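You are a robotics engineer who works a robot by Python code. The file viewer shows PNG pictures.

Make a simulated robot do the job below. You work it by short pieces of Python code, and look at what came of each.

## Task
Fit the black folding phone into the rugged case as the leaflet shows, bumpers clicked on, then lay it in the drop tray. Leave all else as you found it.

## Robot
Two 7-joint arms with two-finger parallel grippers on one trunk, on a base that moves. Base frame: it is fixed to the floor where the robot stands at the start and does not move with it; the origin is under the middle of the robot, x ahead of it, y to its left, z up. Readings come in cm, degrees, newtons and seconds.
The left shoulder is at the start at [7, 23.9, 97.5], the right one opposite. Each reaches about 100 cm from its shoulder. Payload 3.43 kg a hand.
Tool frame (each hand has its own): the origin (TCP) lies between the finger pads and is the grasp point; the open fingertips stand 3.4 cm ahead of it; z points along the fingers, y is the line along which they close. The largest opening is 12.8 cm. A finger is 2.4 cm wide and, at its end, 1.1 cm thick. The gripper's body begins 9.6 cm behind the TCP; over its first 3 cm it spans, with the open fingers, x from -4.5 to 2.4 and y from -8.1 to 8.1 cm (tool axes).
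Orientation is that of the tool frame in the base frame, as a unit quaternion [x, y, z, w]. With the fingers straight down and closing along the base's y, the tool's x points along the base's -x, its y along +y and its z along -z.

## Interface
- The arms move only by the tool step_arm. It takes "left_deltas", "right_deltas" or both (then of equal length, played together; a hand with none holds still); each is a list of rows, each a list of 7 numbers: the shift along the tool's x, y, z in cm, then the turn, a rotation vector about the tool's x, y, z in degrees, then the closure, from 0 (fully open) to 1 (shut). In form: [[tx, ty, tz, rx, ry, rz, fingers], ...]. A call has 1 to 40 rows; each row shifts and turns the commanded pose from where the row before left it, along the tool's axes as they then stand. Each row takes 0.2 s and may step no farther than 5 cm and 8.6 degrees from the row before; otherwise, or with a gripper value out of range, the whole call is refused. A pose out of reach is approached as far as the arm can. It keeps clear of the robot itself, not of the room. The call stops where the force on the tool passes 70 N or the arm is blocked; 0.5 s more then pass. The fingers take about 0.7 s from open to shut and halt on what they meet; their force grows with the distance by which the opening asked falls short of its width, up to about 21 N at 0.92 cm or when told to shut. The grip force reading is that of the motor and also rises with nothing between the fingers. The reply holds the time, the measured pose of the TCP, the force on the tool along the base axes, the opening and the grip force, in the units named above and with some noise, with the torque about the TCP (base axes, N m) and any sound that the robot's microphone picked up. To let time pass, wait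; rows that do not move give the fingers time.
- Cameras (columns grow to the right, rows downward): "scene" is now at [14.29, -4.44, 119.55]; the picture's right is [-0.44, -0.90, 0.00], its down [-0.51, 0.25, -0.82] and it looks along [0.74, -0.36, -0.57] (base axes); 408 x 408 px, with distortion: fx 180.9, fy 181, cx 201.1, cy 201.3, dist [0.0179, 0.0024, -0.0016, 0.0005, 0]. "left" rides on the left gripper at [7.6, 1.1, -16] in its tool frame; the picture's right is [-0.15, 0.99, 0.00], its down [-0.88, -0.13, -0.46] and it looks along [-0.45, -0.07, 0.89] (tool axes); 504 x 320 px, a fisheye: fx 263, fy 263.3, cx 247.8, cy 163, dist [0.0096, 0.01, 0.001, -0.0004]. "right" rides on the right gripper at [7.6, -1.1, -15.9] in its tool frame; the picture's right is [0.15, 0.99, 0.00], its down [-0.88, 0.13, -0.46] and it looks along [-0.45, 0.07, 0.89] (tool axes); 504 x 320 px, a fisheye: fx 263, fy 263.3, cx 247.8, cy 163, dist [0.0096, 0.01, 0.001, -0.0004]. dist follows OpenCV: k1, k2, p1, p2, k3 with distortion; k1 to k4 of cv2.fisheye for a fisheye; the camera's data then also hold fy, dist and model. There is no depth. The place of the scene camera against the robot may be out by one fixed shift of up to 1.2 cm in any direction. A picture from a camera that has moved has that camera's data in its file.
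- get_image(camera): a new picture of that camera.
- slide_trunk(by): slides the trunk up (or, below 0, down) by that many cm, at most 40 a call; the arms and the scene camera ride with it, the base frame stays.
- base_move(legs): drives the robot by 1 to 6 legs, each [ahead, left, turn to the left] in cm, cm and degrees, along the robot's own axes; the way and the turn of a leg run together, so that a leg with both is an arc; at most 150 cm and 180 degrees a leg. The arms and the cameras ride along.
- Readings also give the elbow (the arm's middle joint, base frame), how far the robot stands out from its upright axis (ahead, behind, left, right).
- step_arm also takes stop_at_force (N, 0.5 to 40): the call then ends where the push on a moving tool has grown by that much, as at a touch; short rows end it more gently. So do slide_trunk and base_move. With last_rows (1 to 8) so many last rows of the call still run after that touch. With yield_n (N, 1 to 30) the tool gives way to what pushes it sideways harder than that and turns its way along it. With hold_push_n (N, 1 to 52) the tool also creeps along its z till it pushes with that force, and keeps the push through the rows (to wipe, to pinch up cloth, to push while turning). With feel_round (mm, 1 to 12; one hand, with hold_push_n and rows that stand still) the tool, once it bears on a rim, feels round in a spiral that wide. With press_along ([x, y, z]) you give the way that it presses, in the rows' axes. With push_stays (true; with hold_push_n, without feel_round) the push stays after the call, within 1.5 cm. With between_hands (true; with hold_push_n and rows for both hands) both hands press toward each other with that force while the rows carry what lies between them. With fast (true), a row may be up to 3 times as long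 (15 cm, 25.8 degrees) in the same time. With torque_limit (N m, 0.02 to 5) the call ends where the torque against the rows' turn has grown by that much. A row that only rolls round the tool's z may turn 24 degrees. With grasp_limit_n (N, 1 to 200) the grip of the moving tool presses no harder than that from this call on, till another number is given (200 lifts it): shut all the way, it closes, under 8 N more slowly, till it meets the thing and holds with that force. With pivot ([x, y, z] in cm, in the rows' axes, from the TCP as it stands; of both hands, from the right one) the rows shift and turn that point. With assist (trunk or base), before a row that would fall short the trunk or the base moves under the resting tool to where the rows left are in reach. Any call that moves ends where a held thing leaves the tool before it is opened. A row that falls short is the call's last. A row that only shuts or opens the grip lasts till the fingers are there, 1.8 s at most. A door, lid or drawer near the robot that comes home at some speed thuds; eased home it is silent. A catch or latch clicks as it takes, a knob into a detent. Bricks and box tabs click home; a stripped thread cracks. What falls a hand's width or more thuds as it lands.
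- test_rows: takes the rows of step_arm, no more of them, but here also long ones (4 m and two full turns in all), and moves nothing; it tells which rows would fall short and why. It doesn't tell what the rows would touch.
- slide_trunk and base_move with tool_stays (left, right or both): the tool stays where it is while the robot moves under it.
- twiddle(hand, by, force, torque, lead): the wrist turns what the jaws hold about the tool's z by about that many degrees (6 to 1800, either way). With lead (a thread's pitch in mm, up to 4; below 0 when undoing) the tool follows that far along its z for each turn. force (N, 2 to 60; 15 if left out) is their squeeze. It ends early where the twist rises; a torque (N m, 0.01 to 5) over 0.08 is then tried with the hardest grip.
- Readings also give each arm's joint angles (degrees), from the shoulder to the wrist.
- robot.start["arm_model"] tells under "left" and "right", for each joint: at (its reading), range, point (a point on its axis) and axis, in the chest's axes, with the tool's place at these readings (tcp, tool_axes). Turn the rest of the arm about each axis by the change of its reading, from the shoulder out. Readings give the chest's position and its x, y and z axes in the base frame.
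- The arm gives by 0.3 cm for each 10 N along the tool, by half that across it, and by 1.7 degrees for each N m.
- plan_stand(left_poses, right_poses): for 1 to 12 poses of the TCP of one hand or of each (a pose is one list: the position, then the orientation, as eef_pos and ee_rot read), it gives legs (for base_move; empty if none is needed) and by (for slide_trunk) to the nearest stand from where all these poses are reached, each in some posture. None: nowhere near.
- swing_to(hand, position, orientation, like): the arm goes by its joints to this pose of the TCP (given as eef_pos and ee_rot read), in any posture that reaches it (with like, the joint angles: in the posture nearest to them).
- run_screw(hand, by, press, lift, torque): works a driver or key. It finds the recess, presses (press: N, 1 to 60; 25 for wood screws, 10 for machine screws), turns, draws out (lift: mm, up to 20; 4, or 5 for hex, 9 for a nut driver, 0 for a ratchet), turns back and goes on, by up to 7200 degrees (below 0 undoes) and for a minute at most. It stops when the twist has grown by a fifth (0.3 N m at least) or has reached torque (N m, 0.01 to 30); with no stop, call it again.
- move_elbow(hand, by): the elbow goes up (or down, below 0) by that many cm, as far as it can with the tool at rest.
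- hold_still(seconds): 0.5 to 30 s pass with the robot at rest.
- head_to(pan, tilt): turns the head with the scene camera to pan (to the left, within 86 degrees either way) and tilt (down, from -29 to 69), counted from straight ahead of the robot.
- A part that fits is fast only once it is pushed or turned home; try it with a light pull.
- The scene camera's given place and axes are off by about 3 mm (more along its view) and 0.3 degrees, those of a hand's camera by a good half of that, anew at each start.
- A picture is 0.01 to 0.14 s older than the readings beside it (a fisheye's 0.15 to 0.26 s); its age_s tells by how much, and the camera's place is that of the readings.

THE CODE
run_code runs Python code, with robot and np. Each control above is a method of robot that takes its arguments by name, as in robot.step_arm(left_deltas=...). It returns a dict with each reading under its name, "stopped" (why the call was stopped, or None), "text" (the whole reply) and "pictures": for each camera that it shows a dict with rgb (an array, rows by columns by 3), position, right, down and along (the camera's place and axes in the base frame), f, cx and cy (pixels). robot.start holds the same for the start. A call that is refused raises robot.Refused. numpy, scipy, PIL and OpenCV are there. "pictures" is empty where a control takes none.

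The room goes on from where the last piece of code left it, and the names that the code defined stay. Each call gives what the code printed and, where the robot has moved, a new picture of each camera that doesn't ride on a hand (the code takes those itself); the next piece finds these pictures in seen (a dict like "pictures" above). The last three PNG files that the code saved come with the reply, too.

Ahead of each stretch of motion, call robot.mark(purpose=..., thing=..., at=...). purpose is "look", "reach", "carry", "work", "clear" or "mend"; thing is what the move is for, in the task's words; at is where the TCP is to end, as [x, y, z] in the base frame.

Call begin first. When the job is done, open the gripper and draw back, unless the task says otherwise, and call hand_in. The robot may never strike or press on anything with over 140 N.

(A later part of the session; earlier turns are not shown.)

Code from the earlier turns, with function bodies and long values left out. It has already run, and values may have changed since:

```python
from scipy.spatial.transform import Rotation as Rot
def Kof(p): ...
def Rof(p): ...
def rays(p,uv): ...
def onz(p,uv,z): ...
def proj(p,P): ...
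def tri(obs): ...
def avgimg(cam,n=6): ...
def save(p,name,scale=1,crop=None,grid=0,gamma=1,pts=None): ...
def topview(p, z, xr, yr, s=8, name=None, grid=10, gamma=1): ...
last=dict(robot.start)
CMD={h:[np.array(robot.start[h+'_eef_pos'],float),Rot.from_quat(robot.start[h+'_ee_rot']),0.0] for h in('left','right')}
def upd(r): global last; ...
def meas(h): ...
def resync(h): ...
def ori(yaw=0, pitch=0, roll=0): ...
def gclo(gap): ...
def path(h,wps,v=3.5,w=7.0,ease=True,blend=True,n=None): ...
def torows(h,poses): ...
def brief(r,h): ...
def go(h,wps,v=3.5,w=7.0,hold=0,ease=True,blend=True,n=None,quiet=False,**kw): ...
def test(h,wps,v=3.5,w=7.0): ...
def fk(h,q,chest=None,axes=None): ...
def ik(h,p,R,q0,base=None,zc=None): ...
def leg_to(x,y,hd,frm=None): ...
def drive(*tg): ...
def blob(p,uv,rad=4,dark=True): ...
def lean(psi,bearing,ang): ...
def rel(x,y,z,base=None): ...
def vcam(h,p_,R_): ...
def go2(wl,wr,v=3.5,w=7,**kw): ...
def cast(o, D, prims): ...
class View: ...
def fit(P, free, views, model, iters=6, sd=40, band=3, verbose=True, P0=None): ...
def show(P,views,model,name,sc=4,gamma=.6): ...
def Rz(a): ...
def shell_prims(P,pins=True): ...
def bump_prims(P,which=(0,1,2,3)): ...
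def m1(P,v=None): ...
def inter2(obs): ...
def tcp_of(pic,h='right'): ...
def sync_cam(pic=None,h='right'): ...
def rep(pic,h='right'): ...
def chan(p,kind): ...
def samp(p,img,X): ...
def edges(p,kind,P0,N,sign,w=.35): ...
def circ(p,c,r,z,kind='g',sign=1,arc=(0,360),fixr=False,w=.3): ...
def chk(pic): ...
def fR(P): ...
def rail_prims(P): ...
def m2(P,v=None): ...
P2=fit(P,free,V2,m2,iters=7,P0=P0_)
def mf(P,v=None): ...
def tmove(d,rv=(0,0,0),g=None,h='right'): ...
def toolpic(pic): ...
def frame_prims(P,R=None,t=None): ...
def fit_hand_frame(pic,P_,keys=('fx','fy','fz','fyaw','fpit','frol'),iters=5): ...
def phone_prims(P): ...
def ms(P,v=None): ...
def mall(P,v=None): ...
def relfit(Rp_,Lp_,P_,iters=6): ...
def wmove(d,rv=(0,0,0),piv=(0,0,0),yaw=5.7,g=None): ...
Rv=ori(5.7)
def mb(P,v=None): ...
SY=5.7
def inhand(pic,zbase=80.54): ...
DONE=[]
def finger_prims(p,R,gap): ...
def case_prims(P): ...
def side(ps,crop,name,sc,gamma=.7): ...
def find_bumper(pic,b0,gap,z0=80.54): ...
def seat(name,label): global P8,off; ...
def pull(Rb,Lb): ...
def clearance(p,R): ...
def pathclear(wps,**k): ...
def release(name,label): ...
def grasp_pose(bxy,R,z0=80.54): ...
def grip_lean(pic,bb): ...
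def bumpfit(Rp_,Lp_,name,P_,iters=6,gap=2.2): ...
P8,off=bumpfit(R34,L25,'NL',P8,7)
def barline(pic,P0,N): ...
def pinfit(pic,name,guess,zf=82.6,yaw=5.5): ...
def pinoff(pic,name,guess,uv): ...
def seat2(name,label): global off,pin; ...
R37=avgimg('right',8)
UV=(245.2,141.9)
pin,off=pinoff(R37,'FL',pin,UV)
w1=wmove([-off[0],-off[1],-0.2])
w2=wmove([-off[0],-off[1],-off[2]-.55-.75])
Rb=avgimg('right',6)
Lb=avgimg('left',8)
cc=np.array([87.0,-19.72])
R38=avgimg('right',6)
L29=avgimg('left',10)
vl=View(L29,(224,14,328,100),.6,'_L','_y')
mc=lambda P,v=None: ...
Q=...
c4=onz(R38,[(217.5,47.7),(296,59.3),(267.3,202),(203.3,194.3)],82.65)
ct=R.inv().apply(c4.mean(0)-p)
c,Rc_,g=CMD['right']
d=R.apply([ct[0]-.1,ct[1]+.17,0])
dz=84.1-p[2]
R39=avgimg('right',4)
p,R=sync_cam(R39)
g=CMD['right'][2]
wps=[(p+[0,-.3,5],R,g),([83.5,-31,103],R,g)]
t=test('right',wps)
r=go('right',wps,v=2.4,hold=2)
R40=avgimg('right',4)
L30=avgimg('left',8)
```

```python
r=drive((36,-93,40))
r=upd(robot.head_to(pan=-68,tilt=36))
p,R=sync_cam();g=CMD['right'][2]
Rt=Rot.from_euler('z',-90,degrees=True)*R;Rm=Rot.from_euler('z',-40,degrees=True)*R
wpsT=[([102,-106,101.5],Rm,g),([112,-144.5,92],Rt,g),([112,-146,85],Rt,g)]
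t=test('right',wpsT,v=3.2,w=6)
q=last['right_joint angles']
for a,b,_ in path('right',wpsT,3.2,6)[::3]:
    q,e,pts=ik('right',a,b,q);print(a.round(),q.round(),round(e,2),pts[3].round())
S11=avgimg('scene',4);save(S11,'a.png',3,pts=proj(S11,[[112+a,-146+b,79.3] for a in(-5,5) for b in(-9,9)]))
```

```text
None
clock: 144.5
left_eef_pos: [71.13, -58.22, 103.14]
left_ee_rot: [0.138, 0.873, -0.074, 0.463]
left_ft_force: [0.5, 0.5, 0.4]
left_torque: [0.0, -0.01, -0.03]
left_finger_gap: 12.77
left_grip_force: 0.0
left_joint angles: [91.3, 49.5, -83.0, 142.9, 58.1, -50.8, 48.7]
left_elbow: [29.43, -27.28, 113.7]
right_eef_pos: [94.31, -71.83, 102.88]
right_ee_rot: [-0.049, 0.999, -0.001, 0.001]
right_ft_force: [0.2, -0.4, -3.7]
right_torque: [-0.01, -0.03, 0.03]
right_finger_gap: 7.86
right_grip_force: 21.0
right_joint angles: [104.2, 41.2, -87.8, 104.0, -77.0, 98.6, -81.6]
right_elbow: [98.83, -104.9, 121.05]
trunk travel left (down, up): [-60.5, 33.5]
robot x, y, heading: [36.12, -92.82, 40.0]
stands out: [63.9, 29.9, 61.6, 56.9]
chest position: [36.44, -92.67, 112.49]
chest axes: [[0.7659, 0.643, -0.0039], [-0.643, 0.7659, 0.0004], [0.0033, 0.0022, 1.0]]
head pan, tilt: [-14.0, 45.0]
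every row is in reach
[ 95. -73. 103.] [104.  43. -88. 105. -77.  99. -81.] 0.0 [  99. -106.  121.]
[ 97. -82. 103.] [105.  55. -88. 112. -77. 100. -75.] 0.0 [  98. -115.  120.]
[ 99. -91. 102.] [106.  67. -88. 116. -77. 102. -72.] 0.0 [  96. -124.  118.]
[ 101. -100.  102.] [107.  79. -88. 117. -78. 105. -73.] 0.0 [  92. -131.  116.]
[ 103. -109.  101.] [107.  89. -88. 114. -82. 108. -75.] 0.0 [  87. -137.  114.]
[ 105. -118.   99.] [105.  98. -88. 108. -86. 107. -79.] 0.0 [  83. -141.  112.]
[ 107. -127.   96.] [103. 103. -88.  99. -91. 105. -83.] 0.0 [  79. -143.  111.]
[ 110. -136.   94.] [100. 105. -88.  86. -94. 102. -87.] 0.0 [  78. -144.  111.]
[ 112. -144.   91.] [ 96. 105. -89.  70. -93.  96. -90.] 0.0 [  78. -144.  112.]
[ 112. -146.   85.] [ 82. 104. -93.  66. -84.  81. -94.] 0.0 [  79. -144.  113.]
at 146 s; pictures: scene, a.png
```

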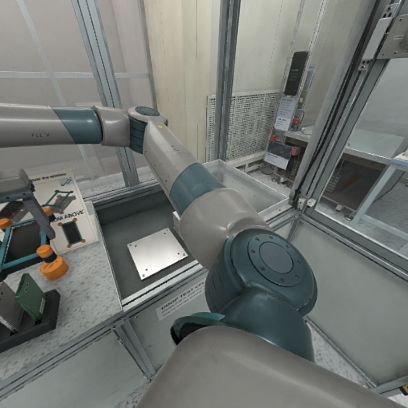

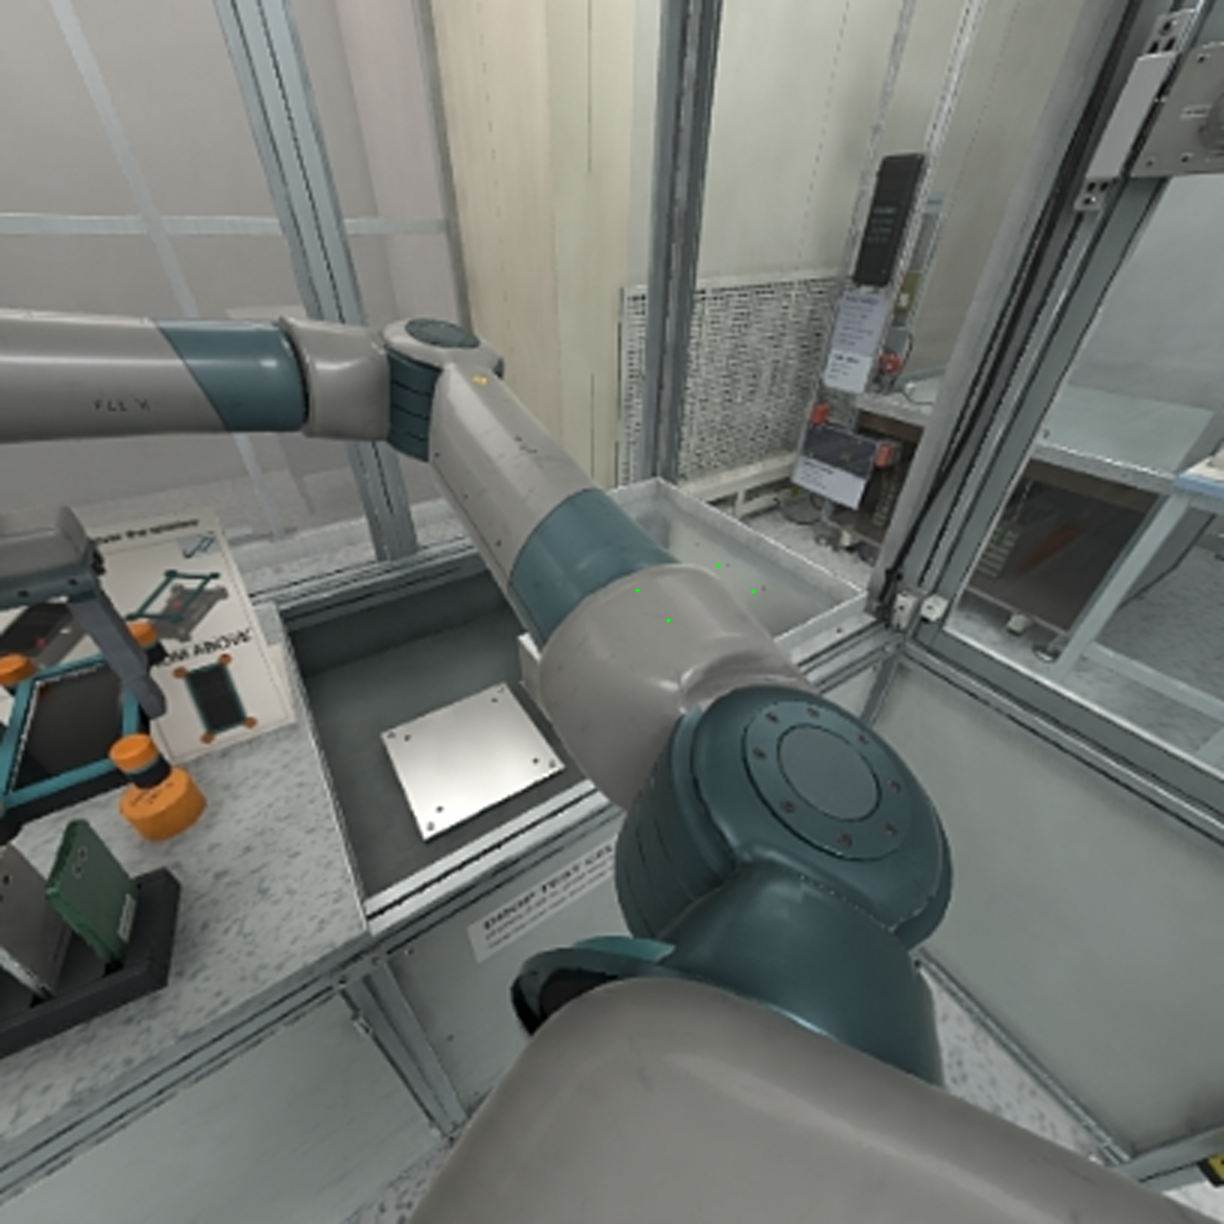

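```python
wpsT[-1]=([112,-146,84.3],Rt,g)
r=go('right',wpsT,v=3.2,w=6)
assert not r['stopped']
r=go('right',[([112,-146,82.0],Rt,g)],v=.3,ease=False,stop_at_force=5)
R41=avgimg('right',4);rep(R41);save(R41,'a.png',2.5)
```

```text
t 153.0 stopped: None | eef_pos=[112.32, -145.87, 84.1] ft_force=[0.2, 0.9, -3.4] torque=[0.01, 0.0, 0.0] finger_gap=7.86 grip_force=20.7 joint angles=[104.1, 104.9, -105.1, 66.3, -92.5, 87.0, -93.8] elbow=[78.29, -144.0, 109.97]
   > right joints allow a turn about the tool's z of: [260.0, -70.0]
   err [ 0.32  0.13 -0.2 ] [ 0.412 -0.163  0.298]
t 155.2 stopped: stopped in row 8 (right hand): the force on the tool changed by as much as was asked; the commanded pose now lies on the row's line, as far along as the tool got | eef_pos=[112.27, -145.92, 82.34] ft_force=[0.7, 0.8, -2.7] torque=[0.0, 0.03, 0.02] finger_gap=7.86 grip_force=20.3 joint angles=[103.0, 104.6, -107.7, 65.9, -90.8, 83.9, -93.9] elbow=[78.33, -143.66, 109.75]
   > right joints allow a turn about the tool's z of: [260.0, -70.0]
   > stopped in row 8 (right hand): the force on the tool changed by as much as was asked; the commanded pose now lies on the row's line, as far along as the tool got
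   err [0.27 0.08 0.34] [ 0.088 -0.178  0.299]
tcp [ 112.124 -145.87    82.507] yaw -84.21 lean [-0.12   0.145]
at 155 s; pictures: scene, a.png
```

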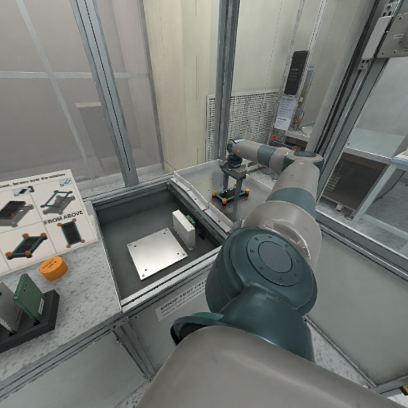

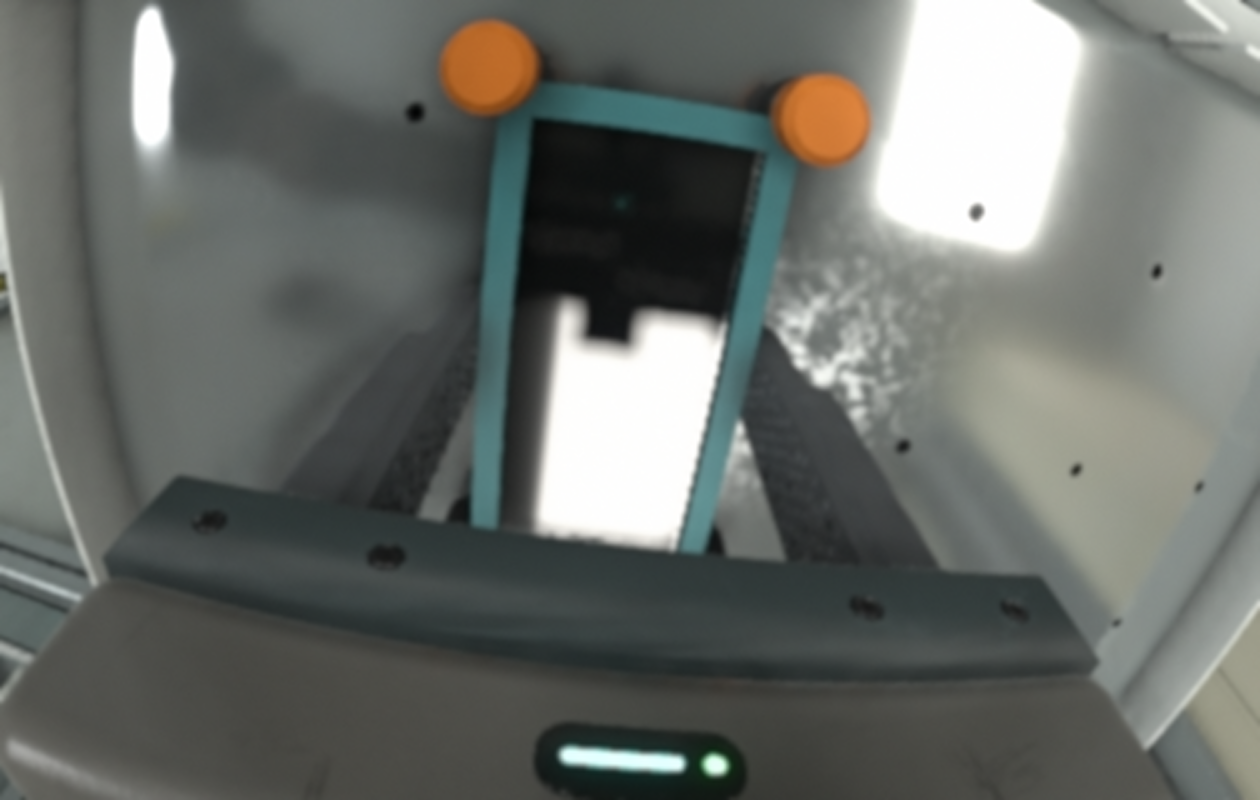

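```python
robot.mark(purpose='clear',thing='phone in the rugged case',at=[107,-136,101])
p,R,g=CMD['right']
r=go('right',[(p+[0,0,-.15],R,g)],n=1,quiet=True)
r=go('right',[(None,None,gclo(10.5))],n=3,hold=1,ease=False)
r=go('right',[(p+[0,0,8],R,0.0),([107,-136,101],R,0.0)],v=3.0,hold=1)
R42=avgimg('right',6);S12=avgimg('scene',8);L31=avgimg('left',6)
save(R42,'a.png',2.5);save(S12,'b.png',3);save(S12,'c.png',10,(185,150,285,230),gamma=.8)
```

```text
t 157.6 stopped: None | eef_pos=[112.25, -145.88, 82.33] ft_force=[-0.8, 0.7, 0.9] torque=[-0.01, -0.02, 0.01] finger_gap=10.44 grip_force=0.0 joint angles=[102.8, 104.4, -107.8, 65.7, -90.5, 83.8, -94.0] elbow=[78.32, -143.52, 110.07]
   > left_mean force: [-0.11, -0.13, -0.04]
   > right_mean force: [-0.44, -0.1, -0.61]
   > right joints allow a turn about the tool's z of: [260.0, -70.0]
   err [-0.02  0.04  0.14] [0.077 0.085 0.   ]
t 160.2 stopped: None | eef_pos=[107.02, -136.03, 101.1] ft_force=[0.0, -0.6, 0.2] torque=[0.01, -0.02, 0.0] finger_gap=12.8 grip_force=0.2 joint angles=[84.5, 108.0, -67.2, 89.6, -88.2, 107.5, -73.5] elbow=[75.77, -145.35, 114.28]
   > right joints allow a turn about the tool's z of: [240.0, -90.0]
   err [ 0.02 -0.03  0.1 ] [0.077 0.085 0.   ]
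at 160 s; pictures: scene, a.png, b.png, c.png
```

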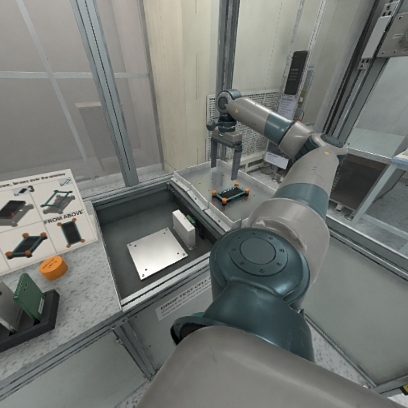

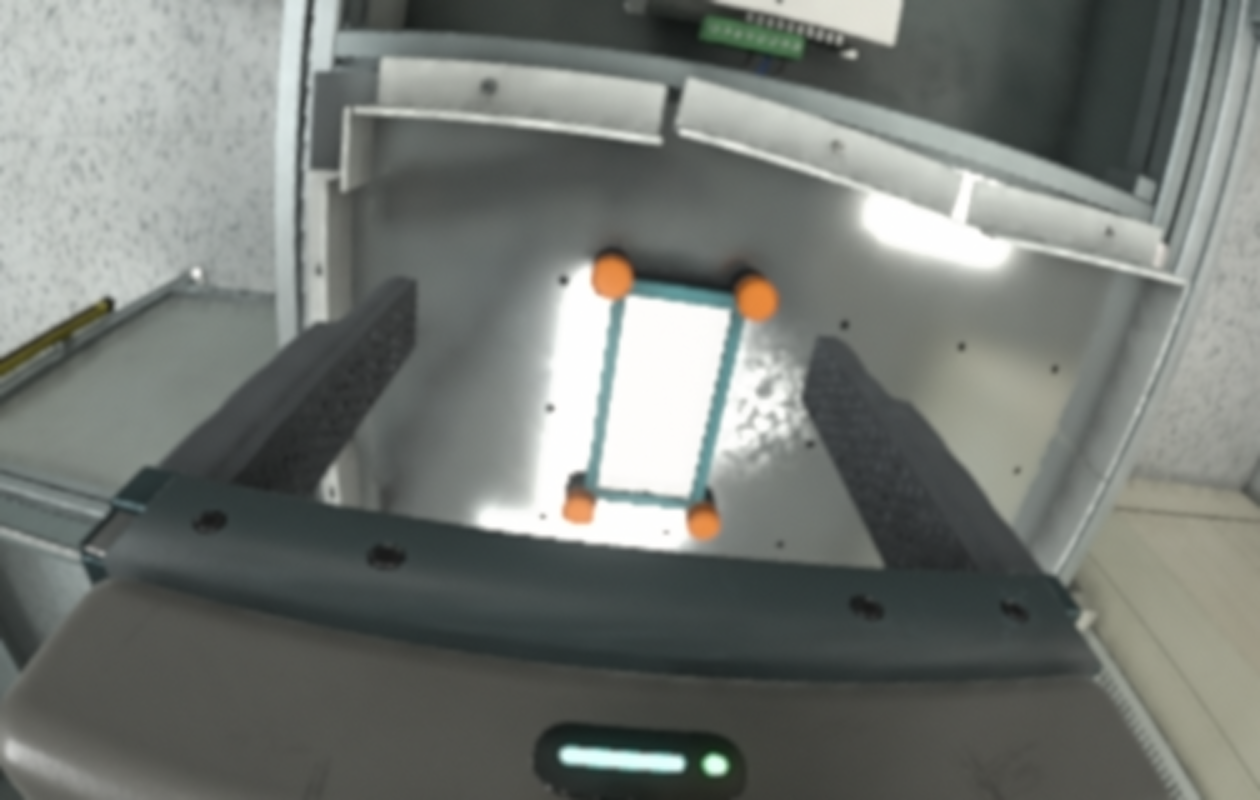

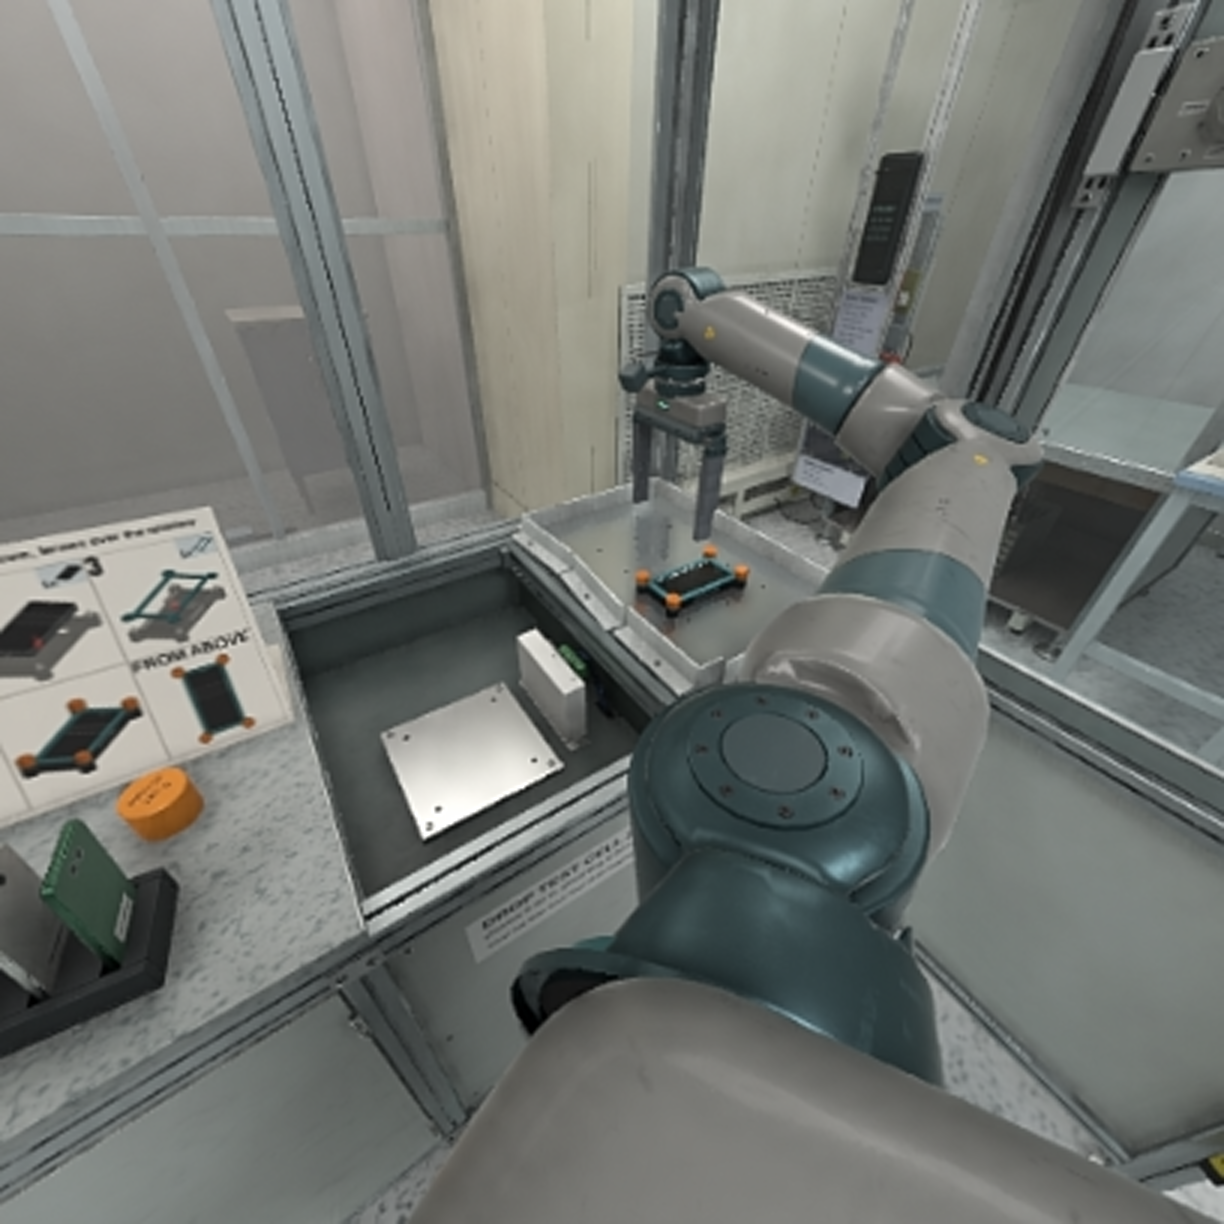

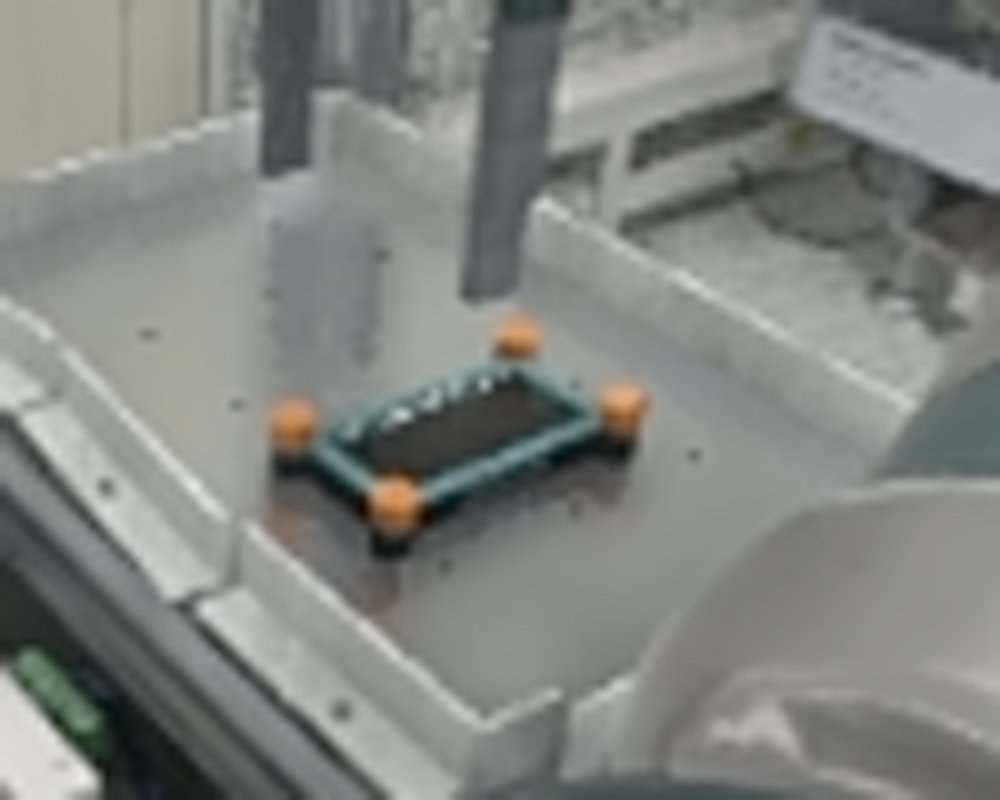

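Request:
hand_in()

```text
Handed in.
```

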